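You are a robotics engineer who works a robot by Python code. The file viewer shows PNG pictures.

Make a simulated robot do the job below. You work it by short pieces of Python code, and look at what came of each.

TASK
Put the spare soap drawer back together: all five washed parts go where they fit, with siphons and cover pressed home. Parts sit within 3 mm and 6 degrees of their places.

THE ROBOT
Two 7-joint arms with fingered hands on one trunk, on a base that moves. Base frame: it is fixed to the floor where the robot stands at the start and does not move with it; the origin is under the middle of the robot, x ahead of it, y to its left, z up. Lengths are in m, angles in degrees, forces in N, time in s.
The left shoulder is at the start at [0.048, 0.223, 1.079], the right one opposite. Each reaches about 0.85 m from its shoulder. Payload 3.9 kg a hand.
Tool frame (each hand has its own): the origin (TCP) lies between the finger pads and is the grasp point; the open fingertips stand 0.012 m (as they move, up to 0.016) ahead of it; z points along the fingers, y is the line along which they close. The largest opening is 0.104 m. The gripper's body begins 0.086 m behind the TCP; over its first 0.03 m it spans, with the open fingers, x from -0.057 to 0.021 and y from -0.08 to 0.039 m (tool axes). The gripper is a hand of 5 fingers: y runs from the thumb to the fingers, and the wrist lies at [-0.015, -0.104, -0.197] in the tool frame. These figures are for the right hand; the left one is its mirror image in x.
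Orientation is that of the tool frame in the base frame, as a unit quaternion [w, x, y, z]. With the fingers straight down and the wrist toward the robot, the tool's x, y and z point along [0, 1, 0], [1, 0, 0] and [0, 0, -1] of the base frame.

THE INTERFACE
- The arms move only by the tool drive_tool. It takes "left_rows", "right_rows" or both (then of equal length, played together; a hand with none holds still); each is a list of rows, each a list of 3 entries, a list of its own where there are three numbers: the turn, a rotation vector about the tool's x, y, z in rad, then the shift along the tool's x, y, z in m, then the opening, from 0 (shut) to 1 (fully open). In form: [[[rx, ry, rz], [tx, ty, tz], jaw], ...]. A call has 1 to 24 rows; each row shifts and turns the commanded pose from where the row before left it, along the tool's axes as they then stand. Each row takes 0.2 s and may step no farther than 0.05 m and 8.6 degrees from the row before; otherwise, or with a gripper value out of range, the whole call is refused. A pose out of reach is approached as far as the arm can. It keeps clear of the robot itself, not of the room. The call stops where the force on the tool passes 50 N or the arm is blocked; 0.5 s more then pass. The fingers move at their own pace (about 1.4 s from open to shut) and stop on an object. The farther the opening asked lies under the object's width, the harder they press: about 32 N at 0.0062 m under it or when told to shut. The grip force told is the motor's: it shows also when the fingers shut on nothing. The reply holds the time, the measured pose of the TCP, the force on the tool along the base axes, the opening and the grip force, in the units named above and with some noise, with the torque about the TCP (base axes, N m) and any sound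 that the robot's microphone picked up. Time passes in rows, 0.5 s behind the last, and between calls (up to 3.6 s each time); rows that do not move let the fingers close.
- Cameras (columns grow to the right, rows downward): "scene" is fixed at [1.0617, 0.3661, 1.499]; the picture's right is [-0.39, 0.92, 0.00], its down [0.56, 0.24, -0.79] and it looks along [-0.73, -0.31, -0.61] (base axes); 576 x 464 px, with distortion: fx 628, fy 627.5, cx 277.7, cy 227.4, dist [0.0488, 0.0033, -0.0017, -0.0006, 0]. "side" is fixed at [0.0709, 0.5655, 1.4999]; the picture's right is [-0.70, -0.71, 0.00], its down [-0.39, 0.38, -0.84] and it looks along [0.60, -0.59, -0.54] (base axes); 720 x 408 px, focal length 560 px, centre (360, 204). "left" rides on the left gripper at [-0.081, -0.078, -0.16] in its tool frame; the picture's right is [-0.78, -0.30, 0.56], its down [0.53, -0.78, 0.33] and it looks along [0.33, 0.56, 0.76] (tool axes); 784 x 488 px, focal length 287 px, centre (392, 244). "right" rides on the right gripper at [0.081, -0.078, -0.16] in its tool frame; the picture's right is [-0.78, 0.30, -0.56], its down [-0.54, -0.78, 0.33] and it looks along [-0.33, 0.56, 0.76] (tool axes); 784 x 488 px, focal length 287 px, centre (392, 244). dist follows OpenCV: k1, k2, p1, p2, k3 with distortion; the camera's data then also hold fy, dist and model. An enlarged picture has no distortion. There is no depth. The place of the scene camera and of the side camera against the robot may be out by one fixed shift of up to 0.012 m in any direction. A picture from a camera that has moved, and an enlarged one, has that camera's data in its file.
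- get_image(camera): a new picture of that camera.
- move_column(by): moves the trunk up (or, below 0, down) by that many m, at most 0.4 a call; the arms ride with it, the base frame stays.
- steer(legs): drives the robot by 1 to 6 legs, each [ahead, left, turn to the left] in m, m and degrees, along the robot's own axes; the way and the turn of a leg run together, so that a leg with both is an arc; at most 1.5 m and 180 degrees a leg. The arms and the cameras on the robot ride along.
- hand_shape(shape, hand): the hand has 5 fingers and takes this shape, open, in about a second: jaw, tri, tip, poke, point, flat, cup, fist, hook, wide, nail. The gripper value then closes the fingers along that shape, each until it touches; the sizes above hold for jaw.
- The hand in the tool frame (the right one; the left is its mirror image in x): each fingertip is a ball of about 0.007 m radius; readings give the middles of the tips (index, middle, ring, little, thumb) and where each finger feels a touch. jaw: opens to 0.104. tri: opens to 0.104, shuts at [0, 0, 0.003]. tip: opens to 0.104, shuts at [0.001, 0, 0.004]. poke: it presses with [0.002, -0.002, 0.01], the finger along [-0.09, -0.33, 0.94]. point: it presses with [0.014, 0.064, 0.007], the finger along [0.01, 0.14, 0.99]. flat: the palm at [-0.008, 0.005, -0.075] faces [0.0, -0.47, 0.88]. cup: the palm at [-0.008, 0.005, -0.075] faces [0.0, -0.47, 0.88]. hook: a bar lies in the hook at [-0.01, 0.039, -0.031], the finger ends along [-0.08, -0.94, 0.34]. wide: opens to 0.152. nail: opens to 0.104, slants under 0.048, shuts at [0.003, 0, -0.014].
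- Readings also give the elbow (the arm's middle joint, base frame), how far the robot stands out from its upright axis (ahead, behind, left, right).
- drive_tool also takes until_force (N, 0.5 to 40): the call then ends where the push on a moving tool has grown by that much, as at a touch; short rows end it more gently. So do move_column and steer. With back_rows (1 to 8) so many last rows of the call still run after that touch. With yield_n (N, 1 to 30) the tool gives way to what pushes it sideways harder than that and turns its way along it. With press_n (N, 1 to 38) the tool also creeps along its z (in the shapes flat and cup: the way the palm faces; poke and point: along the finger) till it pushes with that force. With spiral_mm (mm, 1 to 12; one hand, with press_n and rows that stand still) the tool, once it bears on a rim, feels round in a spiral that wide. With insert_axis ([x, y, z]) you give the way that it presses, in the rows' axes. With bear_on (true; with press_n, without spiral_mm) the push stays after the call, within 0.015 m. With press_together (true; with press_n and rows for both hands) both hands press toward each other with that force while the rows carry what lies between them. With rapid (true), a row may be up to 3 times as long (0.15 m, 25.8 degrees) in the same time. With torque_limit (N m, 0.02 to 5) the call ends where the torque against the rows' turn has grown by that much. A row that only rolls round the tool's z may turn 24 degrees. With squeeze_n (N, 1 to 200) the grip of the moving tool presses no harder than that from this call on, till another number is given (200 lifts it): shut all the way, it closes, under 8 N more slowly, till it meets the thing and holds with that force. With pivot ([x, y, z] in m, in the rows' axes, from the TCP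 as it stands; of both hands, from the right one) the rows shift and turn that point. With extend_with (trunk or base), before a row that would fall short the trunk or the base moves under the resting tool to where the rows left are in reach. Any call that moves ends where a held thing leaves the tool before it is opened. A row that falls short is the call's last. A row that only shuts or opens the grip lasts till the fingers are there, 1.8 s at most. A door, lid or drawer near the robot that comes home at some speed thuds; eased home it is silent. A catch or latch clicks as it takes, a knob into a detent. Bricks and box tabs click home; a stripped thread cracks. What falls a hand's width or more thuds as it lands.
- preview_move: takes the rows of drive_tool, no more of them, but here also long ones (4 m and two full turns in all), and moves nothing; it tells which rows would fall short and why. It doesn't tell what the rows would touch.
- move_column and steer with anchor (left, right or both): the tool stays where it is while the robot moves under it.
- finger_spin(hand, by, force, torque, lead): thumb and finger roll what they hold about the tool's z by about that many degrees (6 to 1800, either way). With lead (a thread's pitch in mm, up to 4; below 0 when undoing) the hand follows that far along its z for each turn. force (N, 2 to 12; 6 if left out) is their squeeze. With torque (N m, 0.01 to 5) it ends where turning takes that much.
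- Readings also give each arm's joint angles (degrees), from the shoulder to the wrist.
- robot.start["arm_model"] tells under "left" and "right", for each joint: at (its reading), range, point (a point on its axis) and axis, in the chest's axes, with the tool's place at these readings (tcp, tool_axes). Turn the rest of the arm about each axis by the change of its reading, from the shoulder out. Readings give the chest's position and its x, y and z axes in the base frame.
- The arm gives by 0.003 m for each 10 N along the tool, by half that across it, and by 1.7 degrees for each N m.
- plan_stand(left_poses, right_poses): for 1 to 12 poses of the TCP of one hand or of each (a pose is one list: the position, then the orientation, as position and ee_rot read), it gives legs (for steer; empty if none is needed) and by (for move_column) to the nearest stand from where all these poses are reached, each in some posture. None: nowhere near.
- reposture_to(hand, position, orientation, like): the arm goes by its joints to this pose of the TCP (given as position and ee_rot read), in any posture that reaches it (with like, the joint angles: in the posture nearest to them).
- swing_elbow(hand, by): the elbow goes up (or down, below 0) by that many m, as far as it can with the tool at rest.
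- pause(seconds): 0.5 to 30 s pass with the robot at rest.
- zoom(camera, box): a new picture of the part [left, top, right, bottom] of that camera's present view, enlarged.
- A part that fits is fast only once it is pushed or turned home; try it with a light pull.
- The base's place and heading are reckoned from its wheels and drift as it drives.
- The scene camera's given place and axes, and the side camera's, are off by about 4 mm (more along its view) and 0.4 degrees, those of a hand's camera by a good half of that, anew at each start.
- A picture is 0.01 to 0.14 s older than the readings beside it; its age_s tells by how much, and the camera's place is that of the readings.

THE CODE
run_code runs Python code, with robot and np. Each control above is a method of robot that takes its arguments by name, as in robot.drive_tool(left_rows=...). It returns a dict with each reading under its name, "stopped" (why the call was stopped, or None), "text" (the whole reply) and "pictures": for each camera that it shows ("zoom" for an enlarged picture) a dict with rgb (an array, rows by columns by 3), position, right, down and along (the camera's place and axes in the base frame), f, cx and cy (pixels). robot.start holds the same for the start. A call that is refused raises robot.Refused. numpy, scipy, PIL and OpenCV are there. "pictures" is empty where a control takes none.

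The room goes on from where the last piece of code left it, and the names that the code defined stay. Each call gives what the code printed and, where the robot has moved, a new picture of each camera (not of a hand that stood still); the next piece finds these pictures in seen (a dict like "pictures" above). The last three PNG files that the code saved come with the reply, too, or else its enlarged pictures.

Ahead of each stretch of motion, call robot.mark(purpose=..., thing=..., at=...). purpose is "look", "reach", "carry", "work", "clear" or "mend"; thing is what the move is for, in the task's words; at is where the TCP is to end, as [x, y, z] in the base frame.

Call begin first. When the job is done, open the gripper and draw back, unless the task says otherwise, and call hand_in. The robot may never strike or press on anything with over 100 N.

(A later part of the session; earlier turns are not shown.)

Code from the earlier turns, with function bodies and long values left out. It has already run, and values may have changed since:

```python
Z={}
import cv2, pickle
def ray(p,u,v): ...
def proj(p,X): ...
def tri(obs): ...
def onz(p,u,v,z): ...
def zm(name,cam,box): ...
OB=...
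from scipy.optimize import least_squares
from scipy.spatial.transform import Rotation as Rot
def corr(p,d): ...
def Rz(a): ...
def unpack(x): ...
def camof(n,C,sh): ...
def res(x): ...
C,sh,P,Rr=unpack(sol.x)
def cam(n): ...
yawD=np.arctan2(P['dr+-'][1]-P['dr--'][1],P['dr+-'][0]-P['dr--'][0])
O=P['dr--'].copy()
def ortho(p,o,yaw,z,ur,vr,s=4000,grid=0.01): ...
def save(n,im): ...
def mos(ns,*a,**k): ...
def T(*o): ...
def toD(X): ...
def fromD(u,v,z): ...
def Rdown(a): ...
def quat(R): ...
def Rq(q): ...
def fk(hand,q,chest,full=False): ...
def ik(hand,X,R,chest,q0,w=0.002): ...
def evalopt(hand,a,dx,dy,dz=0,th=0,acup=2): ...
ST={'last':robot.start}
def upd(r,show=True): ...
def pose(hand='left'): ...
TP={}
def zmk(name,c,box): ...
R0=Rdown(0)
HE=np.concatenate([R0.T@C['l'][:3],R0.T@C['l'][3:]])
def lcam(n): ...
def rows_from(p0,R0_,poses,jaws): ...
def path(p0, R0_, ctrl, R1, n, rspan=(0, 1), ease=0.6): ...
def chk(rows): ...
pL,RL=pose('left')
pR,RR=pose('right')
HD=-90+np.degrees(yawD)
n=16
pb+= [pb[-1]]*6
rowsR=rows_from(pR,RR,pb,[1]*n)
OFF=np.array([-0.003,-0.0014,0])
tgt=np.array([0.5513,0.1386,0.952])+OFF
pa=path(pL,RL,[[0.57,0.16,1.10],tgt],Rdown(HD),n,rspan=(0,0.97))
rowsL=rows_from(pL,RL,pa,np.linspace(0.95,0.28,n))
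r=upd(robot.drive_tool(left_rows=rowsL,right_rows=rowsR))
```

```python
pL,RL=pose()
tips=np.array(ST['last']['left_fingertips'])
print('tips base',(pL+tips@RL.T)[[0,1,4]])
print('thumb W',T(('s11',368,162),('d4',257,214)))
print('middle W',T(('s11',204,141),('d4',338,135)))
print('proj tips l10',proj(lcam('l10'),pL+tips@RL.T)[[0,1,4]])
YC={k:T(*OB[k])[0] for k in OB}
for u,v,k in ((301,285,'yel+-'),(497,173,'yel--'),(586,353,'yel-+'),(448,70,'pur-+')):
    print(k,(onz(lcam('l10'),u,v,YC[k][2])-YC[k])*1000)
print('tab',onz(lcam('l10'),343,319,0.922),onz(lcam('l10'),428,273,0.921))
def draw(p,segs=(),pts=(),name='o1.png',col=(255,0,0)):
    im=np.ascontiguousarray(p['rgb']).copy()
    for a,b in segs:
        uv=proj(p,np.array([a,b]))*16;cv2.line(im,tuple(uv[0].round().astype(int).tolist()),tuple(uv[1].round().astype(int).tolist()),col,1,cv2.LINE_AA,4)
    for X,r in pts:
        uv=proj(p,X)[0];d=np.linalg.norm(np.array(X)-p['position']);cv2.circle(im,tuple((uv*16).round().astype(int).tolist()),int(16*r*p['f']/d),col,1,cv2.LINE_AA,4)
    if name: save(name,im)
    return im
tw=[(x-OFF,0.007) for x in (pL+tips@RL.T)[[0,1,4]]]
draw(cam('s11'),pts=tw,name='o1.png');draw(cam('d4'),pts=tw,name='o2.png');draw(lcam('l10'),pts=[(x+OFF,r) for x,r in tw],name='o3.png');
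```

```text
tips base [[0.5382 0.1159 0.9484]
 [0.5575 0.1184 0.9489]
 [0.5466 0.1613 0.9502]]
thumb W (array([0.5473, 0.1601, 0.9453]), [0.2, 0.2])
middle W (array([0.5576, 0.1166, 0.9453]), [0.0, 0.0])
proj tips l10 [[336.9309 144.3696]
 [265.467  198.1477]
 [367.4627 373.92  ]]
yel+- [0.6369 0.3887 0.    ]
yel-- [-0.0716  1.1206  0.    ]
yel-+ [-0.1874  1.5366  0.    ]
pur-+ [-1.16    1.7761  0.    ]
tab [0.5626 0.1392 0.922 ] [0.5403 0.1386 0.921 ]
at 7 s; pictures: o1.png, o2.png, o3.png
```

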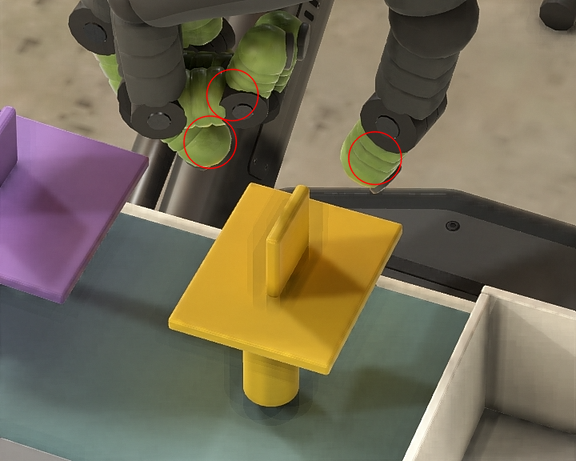

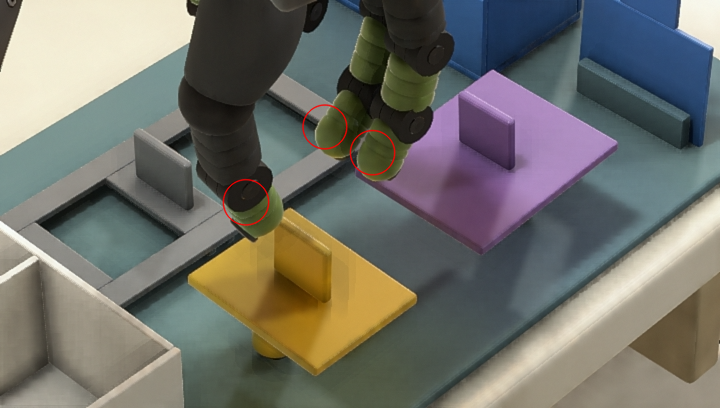

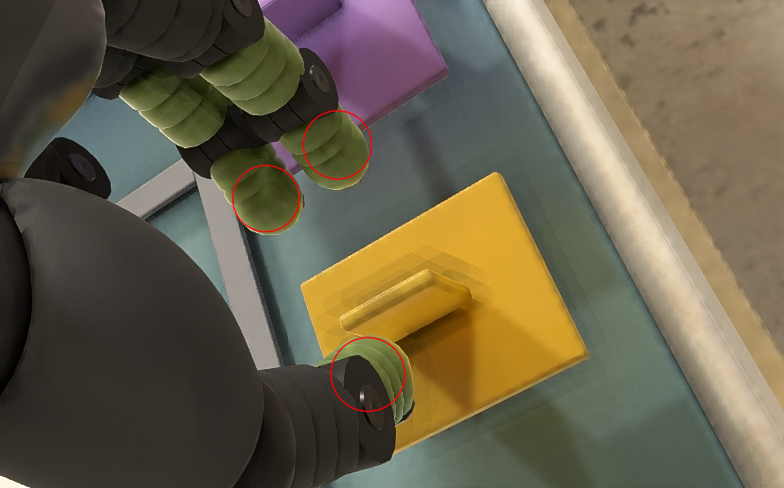

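```python
def move(ctrl,R1=None,n=6,jaw=None,rspan=(0,1),ease=0.6,extra=(),purpose=None,thing=None,**kw):
    p,R=pose()
    if R1 is None: R1=R
    pa=path(p,R,ctrl,R1,n,rspan,ease)
    jaws=np.linspace(jaw[0],jaw[1],n+1)[1:] if isinstance(jaw,tuple) else ([jaw]*n if np.isscalar(jaw) else jaw)
    rows=rows_from(p,R,pa,jaws)+[[[0,0,0],[0,0,0],float(j)] for j in extra]
    if purpose: robot.mark(purpose=purpose,thing=thing,at=[round(float(a),4) for a in ctrl[-1]])
    print(chk(rows),'to',np.array(ctrl[-1]))
    return upd(robot.drive_tool(left_rows=rows,**kw))
p,R=pose()
r=move([p+[0.0036,0.0008,-0.012],p+[0.0036,0.0008,-0.034]],n=5,jaw=(0.28,0.16),extra=[0,0],purpose='reach',thing='yellow siphon')
print(r['text'])
```

```text
n 7 max step 0.009 rot 0.0 to [0.5508 0.1396 0.9192]
t 10.0 stop None pos [0.5501, 0.1372, 0.9201] rot [ 0.23  0.   -0.05] F [-1.0, -0.5, 0.5] T [-0.04, 0.03, 0.01] w 0.0002 grip 32.6 q [71.9, 49.8, -50.0, 114.2, 100.6, -82.0, -28.2]
time_s: 10.0
left_position: [0.5501, 0.1372, 0.9201]
left_ee_rot: [-0.002, 1.0, 0.017, 0.0]
left_ft_force: [-1.0, -0.5, 0.5]
left_mean force: [0.02, -0.11, 0.28]
left_ft_torque: [-0.04, 0.03, 0.01]
left_width: 0.0002
left_finger_force: 32.6
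left_shape: tri
left_fingertips: [[-0.0088, 0.0045, 0.0046], [0.0084, 0.0055, 0.0025], [0.0255, -0.0068, -0.0589], [0.0365, -0.0068, -0.0651], [0.0, -0.0074, 0.0022]]
left_touch: [[-0.008, 0.0009, 0.0037], [0.008, 0.0022, 0.004], -, -, [-0.0005, -0.0018, 0.0025]]
left_joint angles: [71.9, 49.8, -50.0, 114.2, 100.6, -82.0, -28.2]
left_elbow: [0.3952, 0.4652, 0.998]
right_position: [0.5498, -0.331, 1.08]
right_ee_rot: [-0.001, 0.707, 0.707, -0.001]
right_ft_force: [0.0, 0.6, 0.4]
right_mean force: [-0.13, -0.23, 0.08]
right_ft_torque: [0.02, 0.01, 0.01]
right_width: 0.104
right_finger_force: 0.0
right_shape: jaw
right_fingertips: [[0.0059, 0.0577, 0.002], [-0.0108, 0.0587, 0.0037], [-0.0284, 0.0599, 0.0007], [-0.0436, 0.0578, -0.0186], [-0.0004, -0.059, 0.0023]]
right_joint angles: [111.2, 76.1, -63.2, 120.6, -92.5, 96.5, -136.9]
right_elbow: [0.2771, -0.5382, 1.1104]
left joints allow a turn about the tool's z of: [160.0, -210.0]
trunk travel left (down, up): [-0.2, 0.191]
robot x, y, heading: [0.1401, 0.0021, 0.1]
stands out: [0.486, 0.414, 0.541, 0.609]
chest position: [0.1484, 0.0004, 1.0847]
chest axes: [[0.9915, 0.0005, -0.13], [-0.0005, 1.0, 0.0006], [0.13, -0.0005, 0.9915]]
at 10 s; pictures: scene, left, side
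```

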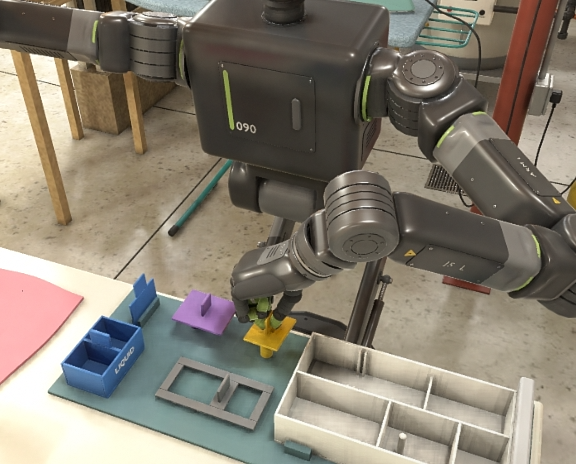

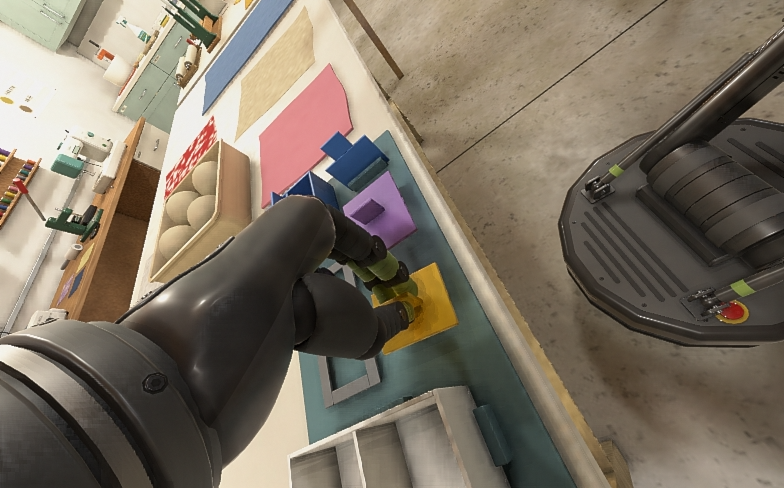

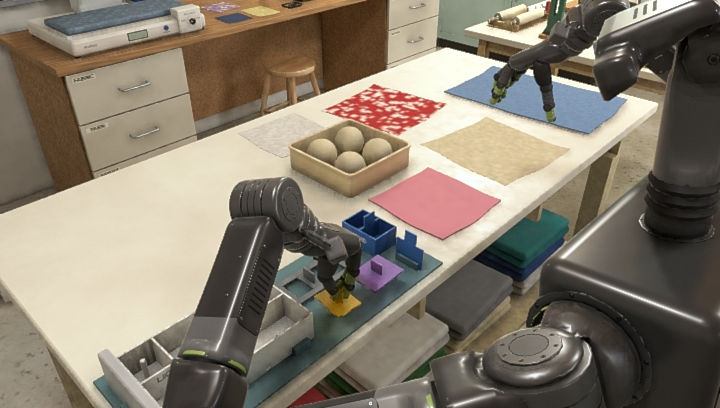

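```python
zmk('l11','left',[350,245,480,365]); zmk('s12','scene',[220,285,316,365]); zmk('d5','side',[290,262,410,330]);
```

```text
at 10 s; pictures: 045_zoom.png, 046_zoom.png, 047_zoom.png
```

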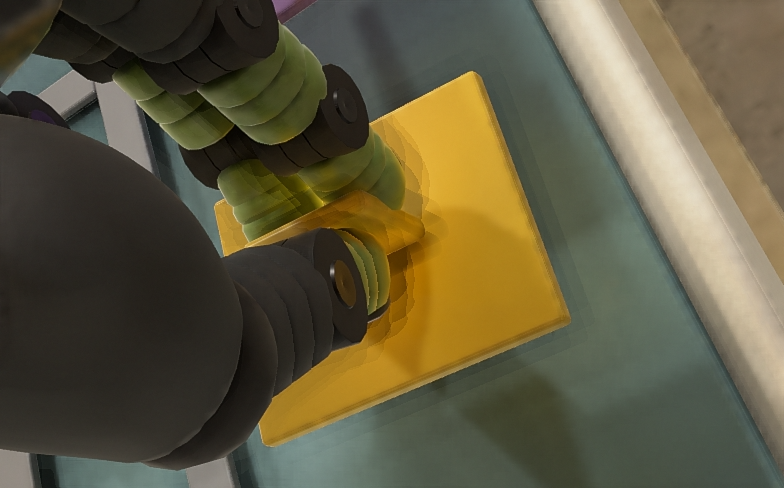

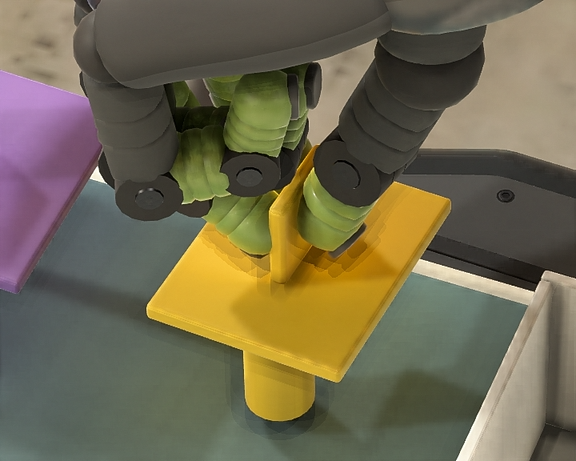

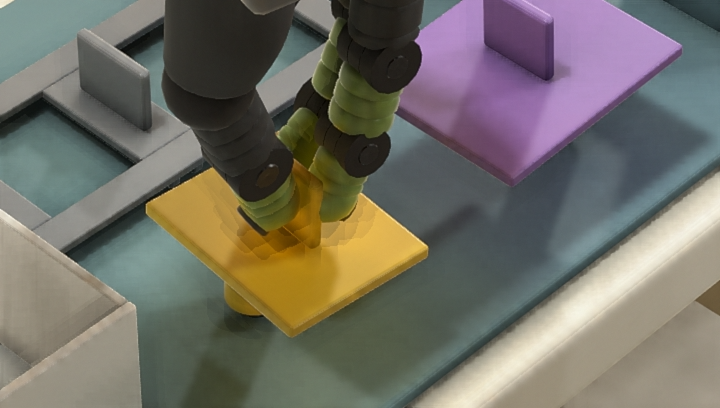

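```python
from scipy.ndimage import map_coordinates, gaussian_filter, gaussian_filter1d
import itertools
def score(kind,im):
    f=gaussian_filter(im.astype(float),(0.7,0.7,0));Rr_,G,B=f[...,0],f[...,1],f[...,2];s=Rr_+G+B+30
    if kind=='yel': return np.clip(np.minimum((Rr_-B)/s/0.33,(Rr_-G)/s/0.05+0.5),0,1.0)
    if kind=='pur': return np.clip((Rr_+B-2*G)/s/0.22,0,1.0)
    if kind=='blu': return np.clip((np.minimum((B-Rr_)/s-0.08,2*(B-G)/s))/0.17,0,1.0)
def box_edges(c,h):
    c=np.array(c,float);h=np.array(h,float);E=[]
    for ax in range(3):
        a,b=[i for i in range(3) if i!=ax]
        for sa,sb in itertools.product((-1,1),(-1,1)):
            p=c.copy();p[a]+=sa*h[a];p[b]+=sb*h[b];p0=p.copy();p1=p.copy();p0[ax]-=h[ax];p1[ax]+=h[ax]
            na=np.zeros(3);na[a]=sa;nb=np.zeros(3);nb[b]=sb;E.append((p0,p1,na,nb))
    return E
def sil_samples(model,X,R,p,step=0.0015,bev=0.0007):
    out=[];cl=R.T@(p['position']-X)
    for it in model:
        if it[0]=='box':
            for p0,p1,na,nb in box_edges(it[1],it[2]):
                v=cl-(p0+p1)/2
                L=np.linalg.norm(p1-p0)
                if (v@na)*(v@nb)<0 and L>0.006:
                    t=(p1-p0)/L;nn=np.cross(t,v);nn/=np.linalg.norm(nn);nn*=np.sign(nn@(na+nb))
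                    for s in np.arange(0.002,L-0.002,step): out.append((p0+t*s-bev*(na+nb)+bev*nn,t,nn))
        else:
            c,rad,z0,z1=np.array(it[1]),it[2],it[3],it[4];v=cl[:2]-c;v/=np.linalg.norm(v)
            for sg in(-1,1):
                nn=sg*np.array([-v[1],v[0],0])
                for z in np.arange(z0+0.001,z1,step): out.append((np.array([c[0],c[1],z])+rad*nn,np.array([0,0,1.]),nn))
    return out
def find_edges(model,X,R,p,kind,win):
    S=p.setdefault('_'+kind,score(kind,p['rgb']));H,W=S.shape;res_=[]
    for q,t,nn in sil_samples(model,X,R,p):
        a=proj(p,np.array([X+R@q,X+R@(q+0.001*t),X+R@(q+0.001*nn)]))
        tt=a[1]-a[0];tt/=np.linalg.norm(tt);m=np.array([-tt[1],tt[0]]);sc=(a[2]-a[0])@m;m*=np.sign(sc);sc=abs(sc)
        w=max(win*1000*sc,3)+4;ds=np.arange(-w,w,0.25);pts=a[0]+ds[:,None]*m-0.5*PXO
        if pts.min()<2 or pts[:,0].max()>W-3 or pts[:,1].max()>H-3: continue
        pr=np.mean([map_coordinates(S,[(pts+k*tt)[:,1],(pts+k*tt)[:,0]],order=1) for k in(-1.5,0,1.5)],0)
        idx=[i for i in range(12,len(ds)-13) if pr[i]>=0.5>pr[i+1] and pr[i-12]>0.75 and pr[i+12]<0.25]
        if not idx: continue
        i=min(idx,key=lambda i:abs(ds[i]))
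        ch=np.stack([np.mean([map_coordinates(p['rgb'][...,c].astype(float) if 0 else p.setdefault('_f',p['rgb'].astype(float))[...,c],[(pts[i-10:i+11]+k*tt)[:,1],(pts[i-10:i+11]+k*tt)[:,0]],order=1) for k in(-1.5,0,1.5)],0) for c in range(3)])
        g=np.linalg.norm(gaussian_filter1d(ch,2.5,axis=1,order=1,mode='nearest'),axis=0)**3
        d=(g*ds[i-10:i+11]).sum()/g.sum()
        res_.append((q,a[0]+d*m,m,sc))
    return res_
PXO=0.0
def fit_part(model,X,R,views,kind,wins=(0.003,0.002,0.001,0.0007),prior=None,show=True):
    X=np.array(X,float)
    for win in wins:
        M=[find_edges(model,X,R,p,kind,win) for p in views]
        def f(d):
            Xn=X+d[:3]/1000;Rn=Rot.from_rotvec(np.radians(d[3:6])).as_matrix()@R;r=[]
            for p,m in zip(views,M):
                if m:
                    uv=proj(p,Xn+np.array([a[0] for a in m])@Rn.T)
                    r+=list(((uv-np.array([a[1] for a in m]))*np.array([a[2] for a in m])).sum(1)/np.array([a[3] for a in m]))
            r+=list(d*0.005)
            if prior: r+=list(prior(Xn,Rn))
            return np.array(r)
        s=least_squares(f,np.zeros(6),loss='cauchy',f_scale=max(0.12,win*250))
        X=X+s.x[:3]/1000;R=Rot.from_rotvec(np.radians(s.x[3:6])).as_matrix()@R
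    if show: print('fit',X,'rot',np.degrees(Rot.from_matrix(R).as_rotvec()).round(2),'n',[len(m) for m in M],'med mm',np.median(np.abs(s.fun)).round(3))
    return X,R
def overlay(p,model,X,R,name,col=(255,0,0),more=()):
    segs=list(more)
    for it in model:
        if it[0]=='box': segs+=[(X+R@a,X+R@b) for a,b,_,_ in box_edges(it[1],it[2])]
        else:
            an=np.linspace(0,2*np.pi,25);c=[X+R@np.array([it[1][0]+it[2]*np.cos(a),it[1][1]+it[2]*np.sin(a),it[3]]) for a in an];segs+=list(zip(c[:-1],c[1:]))
    return draw(p,segs,name=name,col=col)
MOD={'yel':[('box',[0,0,-0.0015],[0.0291,0.0231,0.0015]),('cyl',[0.0112,-0.0007],0.0078,-0.034,-0.003)],
     'pur':[('box',[0,0,-0.0015],[0.0291,0.0353,0.0015]),('cyl',[0,-0.0162],0.0078,-0.034,-0.003)]}
Xy0,Ry0=fit_part(MOD['yel'],Rr['yel'][:3],Rz(Rr['yel'][3]),[cam(n) for n in('s10','d3','r3','l5')],'yel')
Xp0,Rp0=fit_part(MOD['pur'][:1],Rr['pur'][:3],Rz(Rr['pur'][3]),[cam(n) for n in('s6','d4','r4','l6')],'pur')
Xy,Ry=fit_part(MOD['yel'],Xy0,Ry0,[cam(n) for n in('s12','d5')],'yel')
overlay(cam('s10'),MOD['yel'],Xy0,Ry0,'o1.png');overlay(cam('s12'),MOD['yel'],Xy,Ry,'o2.png');overlay(cam('d5'),MOD['yel'],Xy,Ry,'o3.png');
```

```text
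fit [0.5519 0.139  0.8998] rot [-0.23 -2.52  2.16] n [96, 111, 122, 132] med mm 0.147
fit [0.5557 0.0489 0.8991] rot [-3.12 -1.49  2.06] n [131, 71, 149, 163] med mm 0.165
fit [0.551  0.139  0.8989] rot [ 0.46 -0.49 -3.25] n [84, 70] med mm 0.065
at 10 s; pictures: o1.png, o2.png, o3.png
```

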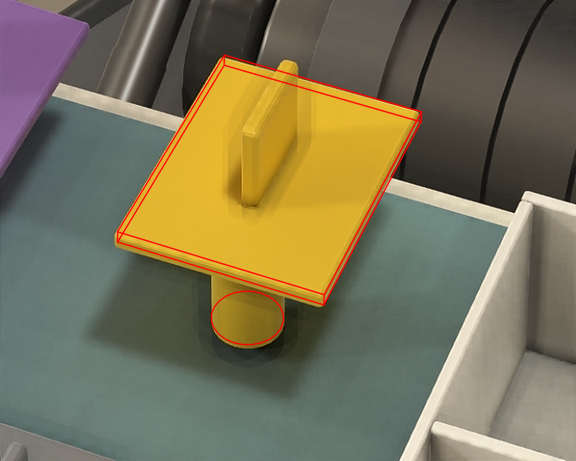

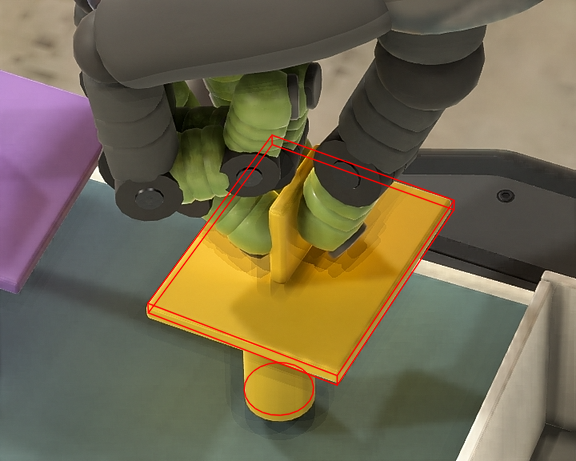

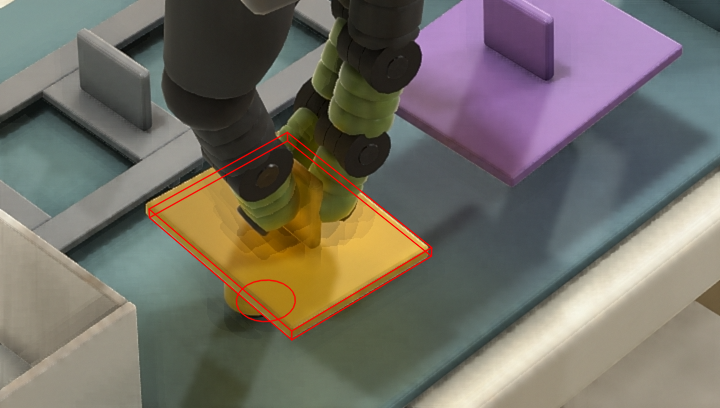

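```python
def pnp_part(obs,X,R):
    def f(d):
        Xn=X+d[:3]/1000;Rn=Rot.from_rotvec(np.radians(d[3:])).as_matrix()@R
        return np.concatenate([proj(p,Xn+Rn@np.array(q))[0]-[u,v] for p,q,u,v in obs]+[d*0.01])
    s=least_squares(f,np.zeros(6),loss='soft_l1');X=X+s.x[:3]/1000;R=Rot.from_rotvec(np.radians(s.x[3:])).as_matrix()@R
    print('pnp',X,np.degrees(Rot.from_matrix(R).as_rotvec()).round(2),s.fun[:-6].round(1));return X,R
def cn(k,a,b): h=MOD[k][0][2];return [a*(h[0]-0.0003),b*(h[1]-0.0003),-0.0002]
s_,d_=cam('s12'),cam('d5')
Xy,Ry=pnp_part([(s_,cn('yel',1,-1),146,305),(s_,cn('yel',1,1),338,373),(s_,cn('yel',-1,1),451,199),(d_,cn('yel',1,1),145,206),(d_,cn('yel',-1,1),291,329),(d_,cn('yel',-1,-1),428,247)],Xy0,Ry0)
Xy,Ry=fit_part(MOD['yel'],Xy,Ry,[s_,d_],'yel',wins=(0.001,0.0007))
l_=lcam('l11')
Xl,Rl=pnp_part([(l_,cn('yel',1,-1),214,203),(l_,cn('yel',-1,-1),473,72),(l_,cn('yel',-1,1),568,316),(l_,cn('yel',1,1),263,443)],Xy,Ry)
Xl,Rl=fit_part(MOD['yel'],Xl,Rl,[l_],'yel',wins=(0.001,0.0007))
overlay(l_,MOD['yel'],Xl,Rl,'o1.png');overlay(s_,MOD['yel'],Xy,Ry,'o2.png');overlay(d_,MOD['yel'],Xy,Ry,'o3.png');
```

```text
pnp [0.5516 0.1391 0.8993] [ 1.38 -1.32 -2.56] [ 3.7  0.2 -0.2 -0.5 -0.2  1.5  2.7  0.3  0.  -0.9 -0.4 -0.3]
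fit [0.551 0.139 0.899] rot [ 0.29 -0.54 -3.39] n [75, 70] med mm 0.056
pnp [0.5502 0.1399 0.902 ] [ 2.03 -3.9  -1.73] [-0.9  0.7  1.8 -0.4 -0.8  0.1  0.5 -0.3]
fit [0.5498 0.1406 0.9036] rot [ 1.58 -1.96 -2.23] n [80] med mm 0.012
at 10 s; pictures: o1.png, o2.png, o3.png
```

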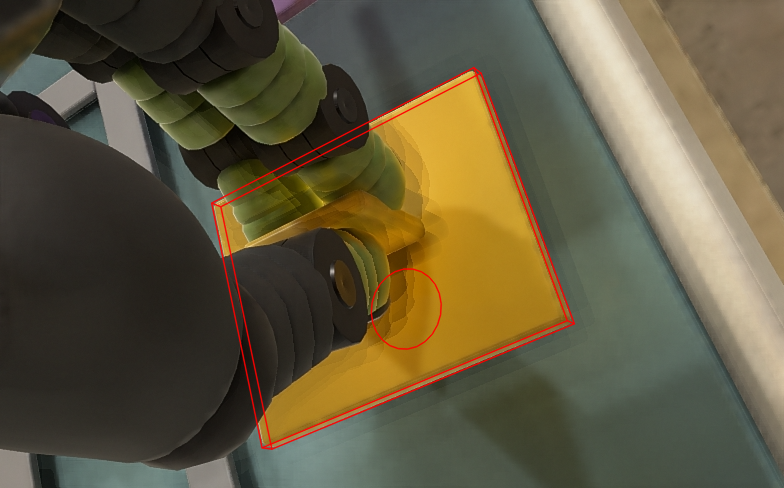

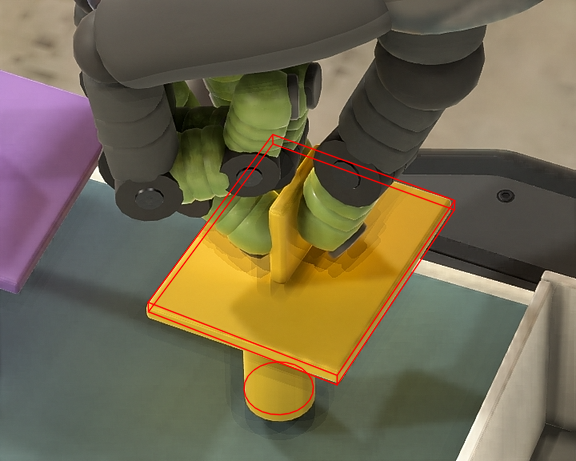

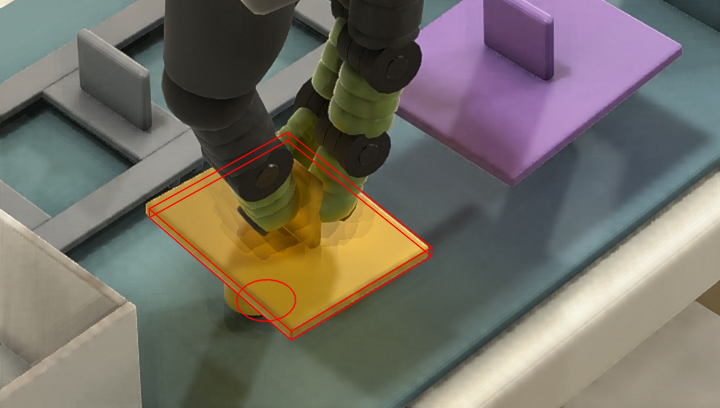

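```python
def mk_sip(d): return [('box',[0,0,-d[2]/2],[d[0]/2,d[1]/2,d[2]/2]),('cyl',[d[3],d[4]],d[5],-0.036,-0.003)]
def sil_samples(model,X,R,p,step=0.0015,bev=0.0007):
    out=[];cl=R.T@(p['position']-X)
    for ii,it in enumerate(model):
        if it[0]=='box':
            for p0,p1,na,nb in box_edges(it[1],it[2]):
                v=cl-(p0+p1)/2;L=np.linalg.norm(p1-p0)
                if (v@na)*(v@nb)<0 and L>0.006:
                    t=(p1-p0)/L;nn=np.cross(t,v);nn/=np.linalg.norm(nn);nn*=np.sign(nn@(na+nb))
                    for s in np.arange(0.002,L-0.002,step): out.append((p0+t*s-bev*(na+nb)+bev*nn,t,nn,(ii,na+nb)))
        else:
            c,rad,z0,z1=np.array(it[1]),it[2],it[3],it[4];v=cl[:2]-c;v/=np.linalg.norm(v)
            for sg in(-1,1):
                nn=sg*np.array([-v[1],v[0],0])
                for z in np.arange(z0+0.001,z1,step/2): out.append((np.array([c[0],c[1],z])+rad*nn,np.array([0,0,1.]),nn,(ii,nn)))
    return out
CACHE={}
def cached(p,kind):
    k=(id(p['rgb']),kind)
    if k not in CACHE: CACHE[k]=(p['rgb'],p['rgb'].astype(float) if kind=='f' else score(kind,p['rgb']))
    return CACHE[k][1]
def find_edges(model,X,R,p,kind,win):
    S=cached(p,kind);F=cached(p,'f');H,W=S.shape;res_=[]
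    for q,t,nn,tag in sil_samples(model,X,R,p):
        a=proj(p,np.array([X+R@q,X+R@(q+0.001*t),X+R@(q+0.001*nn)]))
        tt=a[1]-a[0];tt/=np.linalg.norm(tt);m=np.array([-tt[1],tt[0]]);sc=(a[2]-a[0])@m;m*=np.sign(sc);sc=abs(sc)
        w=max(win*1000*sc,3)+4;ds=np.arange(-w,w,0.25);pts=a[0]+ds[:,None]*m
        if pts.min()<2 or pts[:,0].max()>W-3 or pts[:,1].max()>H-3: continue
        PP=pts[None]+np.array([-1.5,0,1.5])[:,None,None]*tt
        pr=map_coordinates(S,[PP[...,1],PP[...,0]],order=1).mean(0)
        idx=[i for i in range(12,len(ds)-13) if pr[i]>=0.5>pr[i+1] and pr[i-12]>0.7 and pr[i+12]<0.3]
        if not idx: continue
        i=min(idx,key=lambda i:abs(ds[i]));Q=PP[:,i-10:i+11]
        ch=np.stack([map_coordinates(F[...,c],[Q[...,1],Q[...,0]],order=1).mean(0) for c in range(3)])
        if CHROMA: ch=ch/(ch.sum(0)+30)
        g=np.linalg.norm(gaussian_filter1d(ch,2.5,axis=1,order=1,mode='nearest'),axis=0)**3
        d=(g*ds[i-10:i+11]).sum()/g.sum()
        res_.append((q,a[0]+d*m,m,sc,tag))
    return res_
CHROMA=True
def show_edges(p,M,name):
    im=np.ascontiguousarray(p['rgb']).copy()
    for a in M: cv2.circle(im,tuple((a[1]*16).round().astype(int).tolist()),12,(255,0,0),-1,cv2.LINE_AA,4)
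    save(name,im)
for i,n in enumerate(('s10','d3','r3')):
    show_edges(cam(n),find_edges(MOD['yel'],Xy0,Ry0,cam(n),'yel',0.003),'o%d.png'%(i+1))
```

```text
at 10 s; pictures: o1.png, o2.png, o3.png
```

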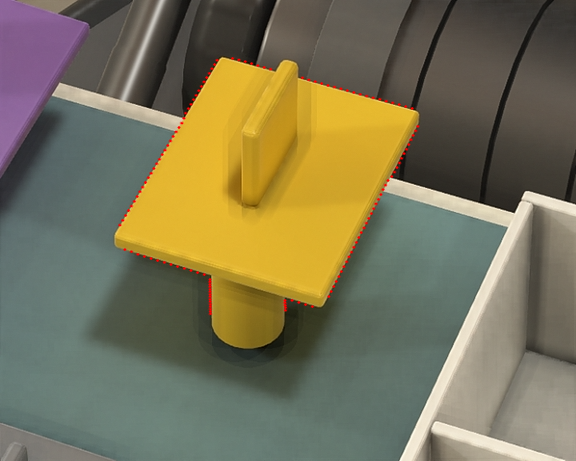

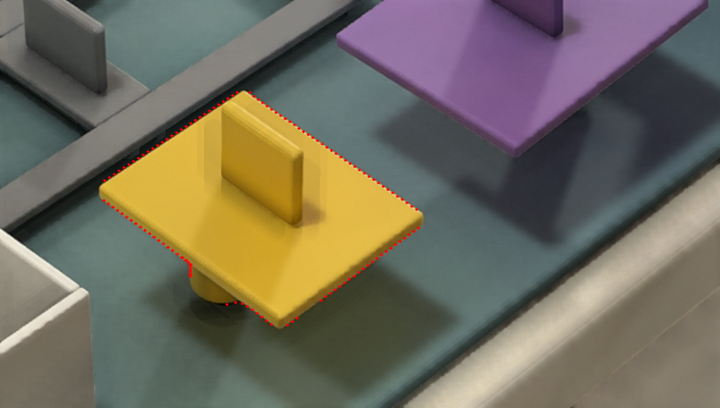

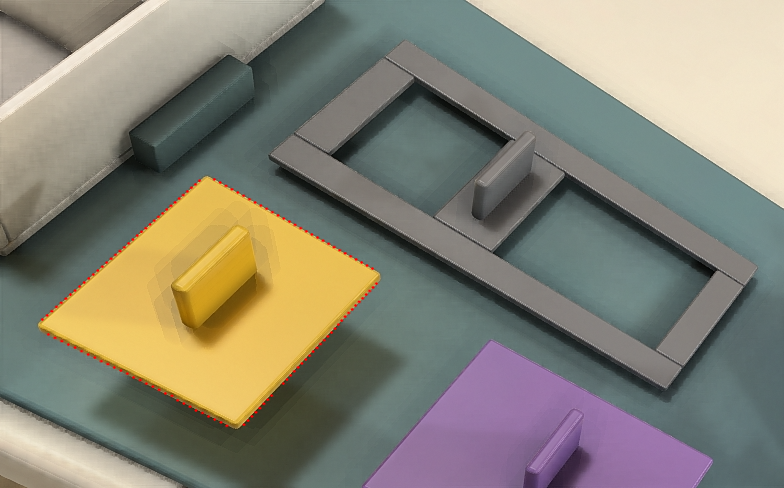

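```python
DL={'n':('u',0.0004,0.004,0.237),'m':('u',0.0637,0.006,0.235),'f':('u',0.1270,0.004,0.237),'b':('v',0.0016,0.004,0.123),'e':('v',0.2396,0.004,0.123),'c1':('v',0.1133,0.068,0.123),'c2':('v',0.1886,0.068,0.123)}
def find_rim(p,win=0.002,dl=None,w=0.0027,mask=None):
    dl=dl or DL;F=cached(p,'f');L=CACHE.setdefault((id(p['rgb']),'L'),(p['rgb'],np.log(F.mean(2)+25)))[1];H,W=L.shape;out=[]
    for k,(ax,c,a0,a1) in dl.items():
        for s in np.arange(a0+0.002,a1-0.001,0.004):
            ds=np.arange(-win-0.0025,win+0.0025,0.0001);ts=np.linspace(-0.002,0.002,9)
            A,B=np.meshgrid(c+ds,s+ts);U,V=(A,B) if ax=='u' else (B,A)
            X=np.stack([U,V,0*U],-1).reshape(-1,3)@Rz(yawD).T+O
            if ((X-p['position'])@p['along']).min()<0.03: continue
            uv=proj(p,X).reshape(U.shape+(2,))
            if uv.min()<2 or uv[...,0].max()>W-3 or uv[...,1].max()>H-3: continue
            pr=map_coordinates(L,[uv[...,1],uv[...,0]],order=1).mean(0);g=gaussian_filter1d(pr,2.2,order=1)*10
            h=int(round(w/2/0.0001));best=None
            for i in range(h+5,len(ds)-h-5):
                a=g[i-h-3:i-h+4].max();b=-g[i+h-3:i+h+4].min()
                sc=np.sqrt(max(a,0)*max(b,0))+0.02*(g[i-h]-g[i+h])
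                if best is None or sc>best[0]: best=(sc,i,a,b)
            sc,i,a,b=best
            if min(a,b)<0.07: continue
            ia=i-h-3+g[i-h-3:i-h+4].argmax();ib=i+h-3+g[i+h-3:i+h+4].argmin();ic=int(round((ia+ib)/2))
            col=map_coordinates(F,[[uv[4,ic,1]]*3,[uv[4,ic,0]]*3,[0,1,2]],order=1)
            if col.mean()<110 or (col.max()-col.min())/col.max()>0.3: continue
            d=(ds[ia]+ds[ib])/2;q=np.array([c+d,s,0]) if ax=='u' else np.array([s,c+d,0])
            out.append((k,proj(p,O+Rz(yawD)@q)[0],d,ds[ib]-ds[ia],s))
    return out
def rim_res(p,M,O_,yaw_,dl):
    if not M: return np.zeros(0)
    uv=np.array([m[1] for m in M]);d=((uv[:,0]-p['cx'])/p['f'])[:,None]*p['right']+((uv[:,1]-p['cy'])/p['f'])[:,None]*p['down']+p['along']
    X=p['position']+d*((O_[2]-p['position'][2])/d[:,2])[:,None];Q=(X-O_)@Rz(yaw_)
    return np.array([(Q[i,0 if dl[m[0]][0]=='u' else 1]-dl[m[0]][1])*1000 for i,m in enumerate(M)])
zmk('l12','left',[280,375,530,488]);zmk('d6','side',[235,275,330,360]);
def shifted(p,d): q=dict(p);q['position']=p['position']-np.array(d);return q
for i,p in enumerate((cam('s4'),shifted(lcam('l7'),[-0.003,-0.0014,0]),shifted(lcam('l12'),[-0.0012,0.0016,0.004]))):
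    M=find_rim(p,0.003);show_edges(p,M,'o%d.png'%(i+1))
    print({k:(round(np.median([m[2] for m in M if m[0]==k])*1000,2),round(np.median([m[3] for m in M if m[0]==k])*1000,2)) for k in set(m[0] for m in M)})
```

```text
{'e': (np.float64(0.35), np.float64(2.4)), 'm': (np.float64(-0.3), np.float64(2.9)), 'n': (np.float64(-0.67), np.float64(3.0)), 'f': (np.float64(0.15), np.float64(3.0)), 'c2': (np.float64(0.3), np.float64(2.8)), 'c1': (np.float64(-0.2), np.float64(2.8))}
{'e': (np.float64(0.75), np.float64(2.7)), 'm': (np.float64(0.0), np.float64(2.8)), 'n': (np.float64(-0.4), np.float64(2.8)), 'f': (np.float64(0.25), np.float64(2.8)), 'c2': (np.float64(0.5), np.float64(2.8)), 'c1': (np.float64(0.05), np.float64(2.9))}
{'n': (np.float64(-0.95), np.float64(2.6)), 'f': (np.float64(-2.67), np.float64(2.55)), 'b': (np.float64(-1.4), np.float64(2.6)), 'm': (np.float64(-1.8), np.float64(2.6))}
at 10 s; pictures: o1.png, o2.png, o3.png
```

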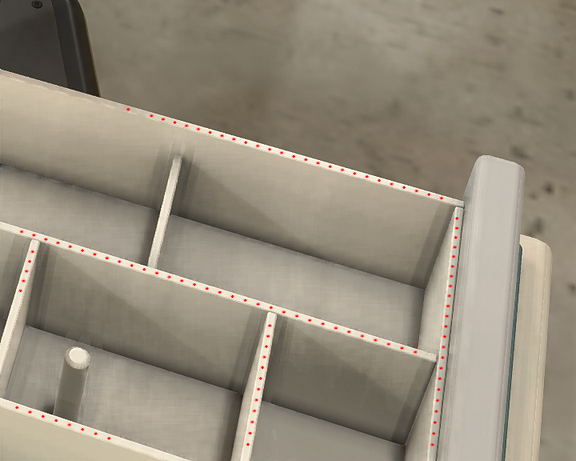

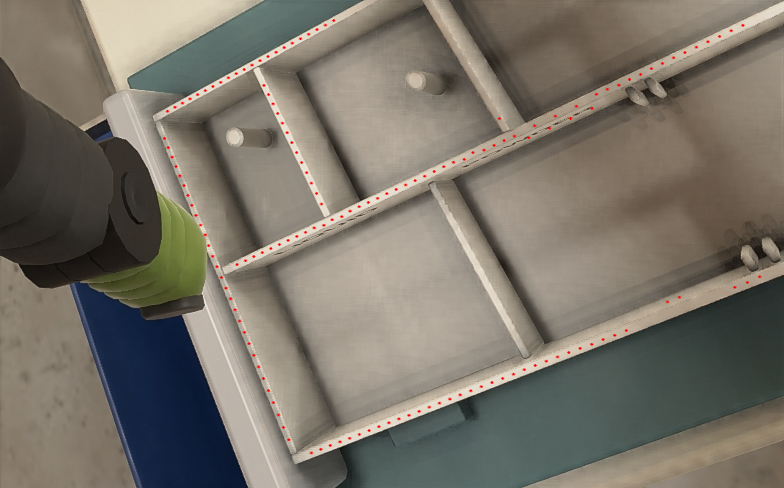

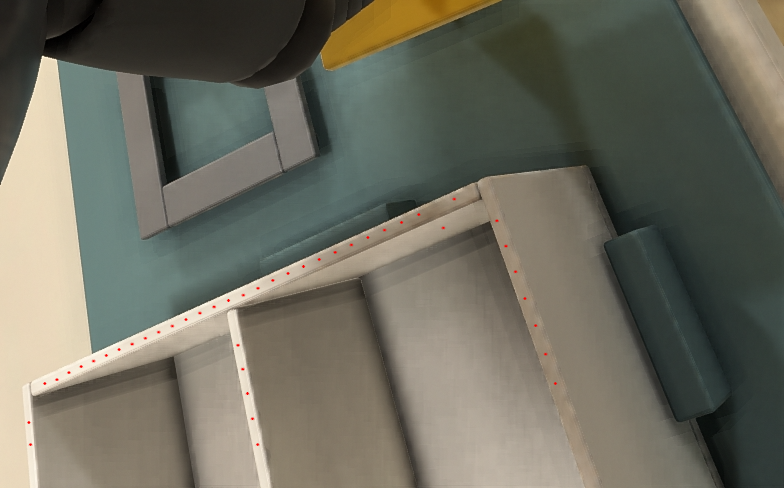

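```python
GRP={'l3':0,'l4':0,'l5':0,'l6':0,'l7':1,'l8':1,'l9':1,'l10':2,'l11':3,'l12':3}
for n in('l3','l4','l5','l6'): TP[n]=(np.array(robot.start['left_position']),Rq(robot.start['left_ee_rot']))
PAR={'s':C['s'].copy(),'d':C['d'].copy(),'r':C['r'].copy(),'sh':sh.copy(),'he':HE.copy(),'odo':np.array([0.001,0,0.]),
 'n0':np.zeros(6),'n1':np.array([0.002,0.0014,0,0,0,0.]),'n2':np.array([-0.001,-0.001,0,0,0,0.]),'n3':np.zeros(6),
 'dr':np.array([*O,yawD]),'dl':np.array([DL[k][1] for k in('m','f','e','c1','c2')]),
 'y0':np.array([*Xy0,*Rot.from_matrix(Ry0).as_rotvec()]),'y1':np.array([*Xy,*Rot.from_matrix(Ry).as_rotvec()]),'p0':np.array([*Xp0,*Rot.from_matrix(Rp0).as_rotvec()]),
 'yd':np.array([0.0582,0.0462,0.003,0.0112,-0.0007,0.0078]),'pd':np.array([0.0582,0.0706]),
 'cov':Rr['cov'].copy(),'cup':Rr['cup'].copy(),'post1':P['post1'].copy(),'post2':P['post2'].copy()}
def gcam(n,A):
    if n[0] in 'sd': d=A[n[0]].copy();d[:3]+=A['sh'];return corr(Z[n],d)
    if n[0]=='r': return corr(Z[n],A['r'])
    Rt=TP[n][1];d=np.concatenate([Rt@A['he'][:3],Rt@A['he'][3:]]);g=GRP.get(n)
    if g is not None:
        e=A['n%d'%g];d=d+e;d[:3]+=np.cross(e[3:],Z[n]['position']-TP[n][0])
    if g!=0: d[:2]+=A['odo'][:2];d[5]+=A['odo'][2]
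    return corr(Z[n],d)
def gdl(A):
    dl=dict(DL)
    for k,v in zip(('m','f','e','c1','c2'),A['dl']): dl[k]=(DL[k][0],v,DL[k][2],DL[k][3])
    return dl
def p6(v): return v[:3],Rot.from_rotvec(v[3:]).as_matrix()
PO=[(k,o) for k,o in OB.items() if k[:3] in('cov','cup','pos')]
PO+=[('cov++',[('l9',327,161),('l12',142,237)]),('cov-+',[('l9',425,268),('l12',315,153)]),('cov--',[('l9',743,124)]),('cov+-',[('l9',601,17)]),('post1',[('l7',233,137)]),('post2',[('l7',414,80),('l8',67,261)])]
SV=[('y0','yel',n) for n in('s10','s11','d3','d4','r3','l5','l9','l10')]+[('y1','yel',n) for n in('s12','d5','l11')]+[('p0','pur',n) for n in('s6','d4','d1','r4','l6')]
RV=['s3','s4','r2','l3','l4','l7','l8','l12','d2','d6']
def gmod(kind,A): return mk_sip(A['yd']) if kind=='yel' else mk_sip([*A['pd'],A['yd'][2],0,-0.016,0.0078])[:1]
def run_ba(win):
    global O,yawD,DL
    A0={k:v.copy() for k,v in PAR.items()};O=A0['dr'][:3].copy();yawD=A0['dr'][3];DL=gdl(A0)
    SM=[]
    for pk,kind,n in SV:
        m=find_edges(gmod(kind,A0),*p6(A0[pk]),gcam(n,A0),kind,win)
        SM.append((np.array([a[0] for a in m]),np.array([a[1] for a in m]),np.array([a[2] for a in m]),np.array([a[3] for a in m]),np.array([a[4][0] for a in m]),np.array([a[4][1] for a in m])))
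    RM=[find_rim(gcam(n,A0),max(win,0.001)) for n in RV]
    keys=list(PAR);sz=np.cumsum([0]+[len(PAR[k]) for k in keys])
    def un(x): return {k:x[sz[i]:sz[i+1]] for i,k in enumerate(keys)}
    def f(x,rep=False):
        A=un(x);r=[];cc={}
        def gc(n):
            if n not in cc: cc[n]=gcam(n,A)
            return cc[n]
        for (pk,kind,n),(q,uv,m,sc,it,sg) in zip(SV,SM):
            dd=(A['yd']-A0['yd']) if kind=='yel' else np.array([*(A['pd']-A0['pd']),A['yd'][2]-A0['yd'][2],0,0,0])
            dq=np.where(it[:,None]==0,np.stack([sg[:,0]*dd[0]/2,sg[:,1]*dd[1]/2,np.minimum(sg[:,2],0)*dd[2]],1),np.array([dd[3],dd[4],0])+sg*dd[5])
            X,R=p6(A[pk]);e=((proj(gc(n),X+(q+dq)@R.T)-uv)*m).sum(1)/sc;r.append(e/0.35)
            if rep: print(pk,n,len(e),np.median(abs(e)).round(2),end='; ')
        for n,M in zip(RV,RM):
            e=rim_res(gc(n),M,A['dr'][:3],A['dr'][3],gdl(A));r.append(e/0.4)
            if rep: print(n,len(e),np.median(abs(e)).round(2) if len(e) else 0,end='; ')
        for k,o in PO:
            if k[:3]=='pos': X=A[k]
            else: a=A[k[:3]];X=a[:3]+Rz(a[3])@np.array([(1 if k[3]=='+' else -1)*a[4]/2,(1 if k[4]=='+' else -1)*a[5]/2,0])
            for n,u,v in o: r.append((proj(gc(n),X)[0]-[u,v])/1.3)
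        pr=[]
        for c,s in(('s',1),('d',1),('r',0.7),('he',0.6)): pr+=[A[c][:3]/(0.003*s),A[c][3:]/np.radians(0.3*s)]
        for g in range(4): pr+=[A['n%d'%g][:3]/0.001,A['n%d'%g][3:]/np.radians(0.15)]
        pr+=[A['sh']/0.006,A['odo']/np.array([0.004,0.004,0.005])]
        r=np.concatenate(r);r=np.sign(r)*np.sqrt(np.log1p(r*r))
        return np.concatenate([r]+pr)
    s=least_squares(f,np.concatenate([PAR[k] for k in keys]),x_scale=0.001,max_nfev=15,diff_step=None)
    f(s.x,True);print();PAR.update({k:v.copy() for k,v in un(s.x).items()})
    O=PAR['dr'][:3].copy();yawD=PAR['dr'][3];DL=gdl(PAR)
import time;t0=time.time()
run_ba(0.003);run_ba(0.0015)
print(time.time()-t0)
for k,v in PAR.items(): print(k,(v*1000).round(2))
```

```text
y0 s10 139 0.07; y0 s11 146 0.11; y0 d3 133 0.06; y0 d4 135 0.1; y0 r3 130 0.05; y0 l5 132 0.05; y0 l9 124 0.03; y0 l10 111 0.07; y1 s12 108 0.04; y1 d5 100 0.08; y1 l11 94 0.07; p0 s6 163 0.05; p0 d4 120 0.08; p0 d1 163 0.1; p0 r4 164 0.05; p0 l6 164 0.07; s3 109 0.04; s4 106 0.05; r2 89 0.05; l3 171 0.03; l4 149 0.04; l7 153 0.07; l8 129 0.05; l12 45 0.06; d2 36 0.02; d6 57 0.21; 
y0 s10 142 0.07; y0 s11 147 0.11; y0 d3 129 0.06; y0 d4 124 0.1; y0 r3 130 0.06; y0 l5 132 0.05; y0 l9 123 0.03; y0 l10 111 0.07; y1 s12 111 0.04; y1 d5 97 0.07; y1 l11 88 0.06; p0 s6 163 0.04; p0 d4 119 0.08; p0 d1 163 0.11; p0 r4 164 0.05; p0 l6 164 0.06; s3 109 0.05; s4 108 0.05; r2 89 0.06; l3 171 0.05; l4 151 0.04; l7 153 0.05; l8 128 0.05; l12 45 0.05; d2 36 0.04; d6 57 0.14; 
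42.685829401016235
s [-3.1  -1.2  -3.01  1.36 -1.86  9.41]
d [ 2.57  1.65  1.74 -2.28  5.57 -0.71]
r [-0.02  0.69  2.41  2.83 -2.    0.98]
sh [-2.28  1.97 -5.24]
he [-0.76  2.67  1.28 -1.17  2.46  2.16]
odo [ 2.41  0.72 -0.01]
n0 [-0.08 -0.25  1.    0.55  0.2  -1.42]
n1 [ 0.54  0.41 -0.5   0.06  0.21 -0.88]
n2 [-0.69 -0.66 -0.33  0.37 -0.97  0.96]
n3 [ 0.3   0.29 -0.57 -0.86 -0.63  0.4 ]
dr [548.68 193.72 913.    37.18]
dl [ 63.74 127.08 239.59 113.17 188.57]
y0 [553.48 138.66 900.79   8.12 -35.25  38.3 ]
y1 [553.4  139.12 900.93  34.95 -35.29 -39.09]
p0 [557.42  49.11 900.58 -42.83  -5.19  38.17]
yd [58.96 46.75  3.65 11.74 -0.36  7.95]
pd [58.73 70.74]
cov [646.64 107.54 870.62  27.66  63.38 127.49]
cup [660.98 -38.27 903.2   39.92  84.1   58.01]
post1 [647.89 411.47 902.36]
post2 [638.85 332.02 902.14]
at 10 s; pictures: none, as the robot has not moved
```

```python
def cam(n): return gcam(n,PAR)
ODO=np.array([*PAR['odo'][:2],0])
MOD['yel']=mk_sip(PAR['yd']);MOD['pur']=mk_sip([*PAR['pd'],PAR['yd'][2],-0.0001,-0.016,0.008])
def path2(p0,R0_,pts,R1,n,rad=0.04,rspan=(0,1),ease=0.8):
    pts=[np.array(p0,float)]+[np.array(a,float) for a in pts];B=[pts[0]]
    rads=[rad]*len(pts) if np.isscalar(rad) else [0]+list(rad)
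    for i in range(1,len(pts)-1):
        a,b,c=pts[i-1:i+2];la,lc=np.linalg.norm(a-b),np.linalg.norm(c-b)
        ra=rads[i] if not np.isscalar(rads[i]) else (rads[i],rads[i])
        s=b+(a-b)/la*min(ra[0],la*(1 if i==1 else .5));e=b+(c-b)/lc*min(ra[1],lc*(1 if i==len(pts)-2 else .5))
        B+=[(1-t)**2*s+2*t*(1-t)*b+t*t*e for t in np.linspace(0,1,40)]
    B=np.array(B+[pts[-1]]);L=np.concatenate([[0],np.cumsum(np.linalg.norm(np.diff(B,axis=0),axis=1))]);L/=L[-1]
    t=np.arange(1,n+1)/n;s=(1-ease)*t+ease*(3*t*t-2*t**3);rv=Rot.from_matrix(R0_.T@R1).as_rotvec()
    return [(np.array([np.interp(a,L,B[:,j]) for j in range(3)]),R0_@Rot.from_rotvec(rv*np.clip((a-rspan[0])/(rspan[1]-rspan[0]),0,1)).as_matrix()) for a in s]
def move2(pts,R1=None,n=12,jaw=0,rad=0.04,rspan=(0,1),ease=0.8,extra=(),purpose=None,thing=None,dry=False,**kw):
    p,R=pose()
    if R1 is None: R1=R
    pa=path2(p,R,pts,R1,n,rad,rspan,ease)
    jaws=np.linspace(jaw[0],jaw[1],n+1)[1:] if isinstance(jaw,tuple) else ([jaw]*n if np.isscalar(jaw) else jaw)
    rows=rows_from(p,R,pa,jaws)+[[[0,0,0],[0,0,0],float(j)] for j in extra]
    print(chk(rows),'to',np.array(pts[-1]))
    pv=robot.preview_move(left_rows=rows)['text']
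    if dry or not pv.startswith('every row is in reach'):
        print(np.array([a[0] for a in pa]));print(pv);return None
    robot.mark(purpose=purpose,thing=thing,at=[round(float(a),4) for a in pts[-1]])
    return upd(robot.drive_tool(left_rows=rows,**kw))
def goal(X,R,Xt,Rt):  # tool pose that brings a held part from (X,R) to (Xt,Rt), both in the measured world frame
    p,S=pose();Q=Rt@R.T;return Xt+Q@(p+ODO-X)-ODO,Q@S
BAY={'yel':(0.0954,0.2141),'pur':(0.0954,0.1509),'cov':(0.0954,0.1764),'div':(0.0321,0.066),'cup':(0.0321,0.1942)}
X,R=p6(PAR['y1']);g,Rg=goal(X,R,fromD(*BAY['yel'],0.946),Rz(yawD));p,_=pose()
r=move2([p+[0,0,0.085],[g[0],g[1],p[2]+0.085],g],Rg,n=18,rad=[(0.04,0.07),(0.06,0.03)],rspan=(0.15,0.8),purpose='carry',thing='yellow siphon')
```

```text
n 18 max step 0.029 rot 0.6 to [0.6335 0.4099 0.9652]
t 14.5 stop None pos [0.6329, 0.4109, 0.964] rot [-1.98  2.03  4.54] F [-0.3, -0.4, 1.0] T [-0.01, 0.01, 0.01] w 0.0002 grip 32.3 q [80.7, 59.3, -44.1, 66.2, 108.9, -107.1, -69.2]
at 15 s; pictures: scene, left, side
```

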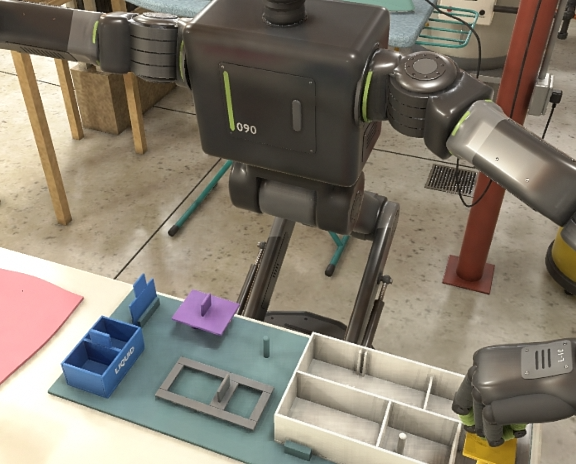

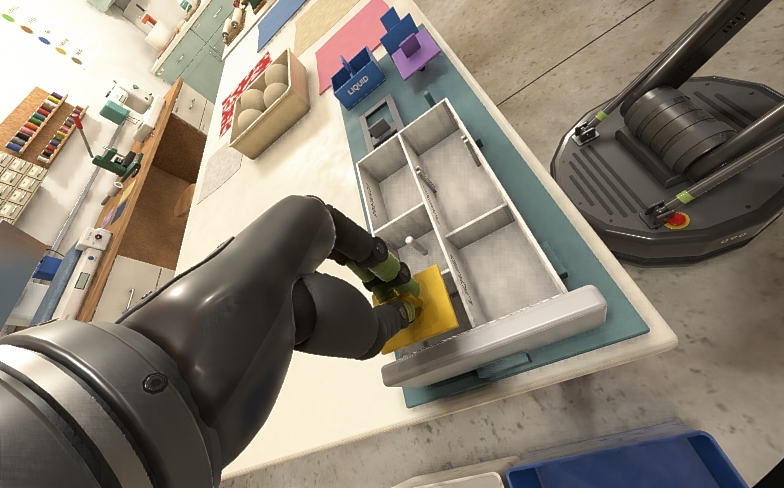

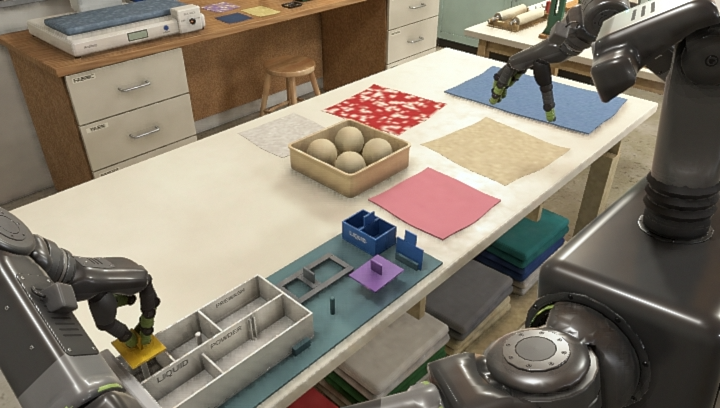

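```python
zmk('l13','left',[345,85,600,340]); zmk('l14','left',[360,245,490,375]); zmk('s13','scene',[425,387,545,464]); zmk('d7','side',[95,310,215,400]);
```

```text
at 15 s; pictures: 054_zoom.png, 055_zoom.png, 056_zoom.png
```

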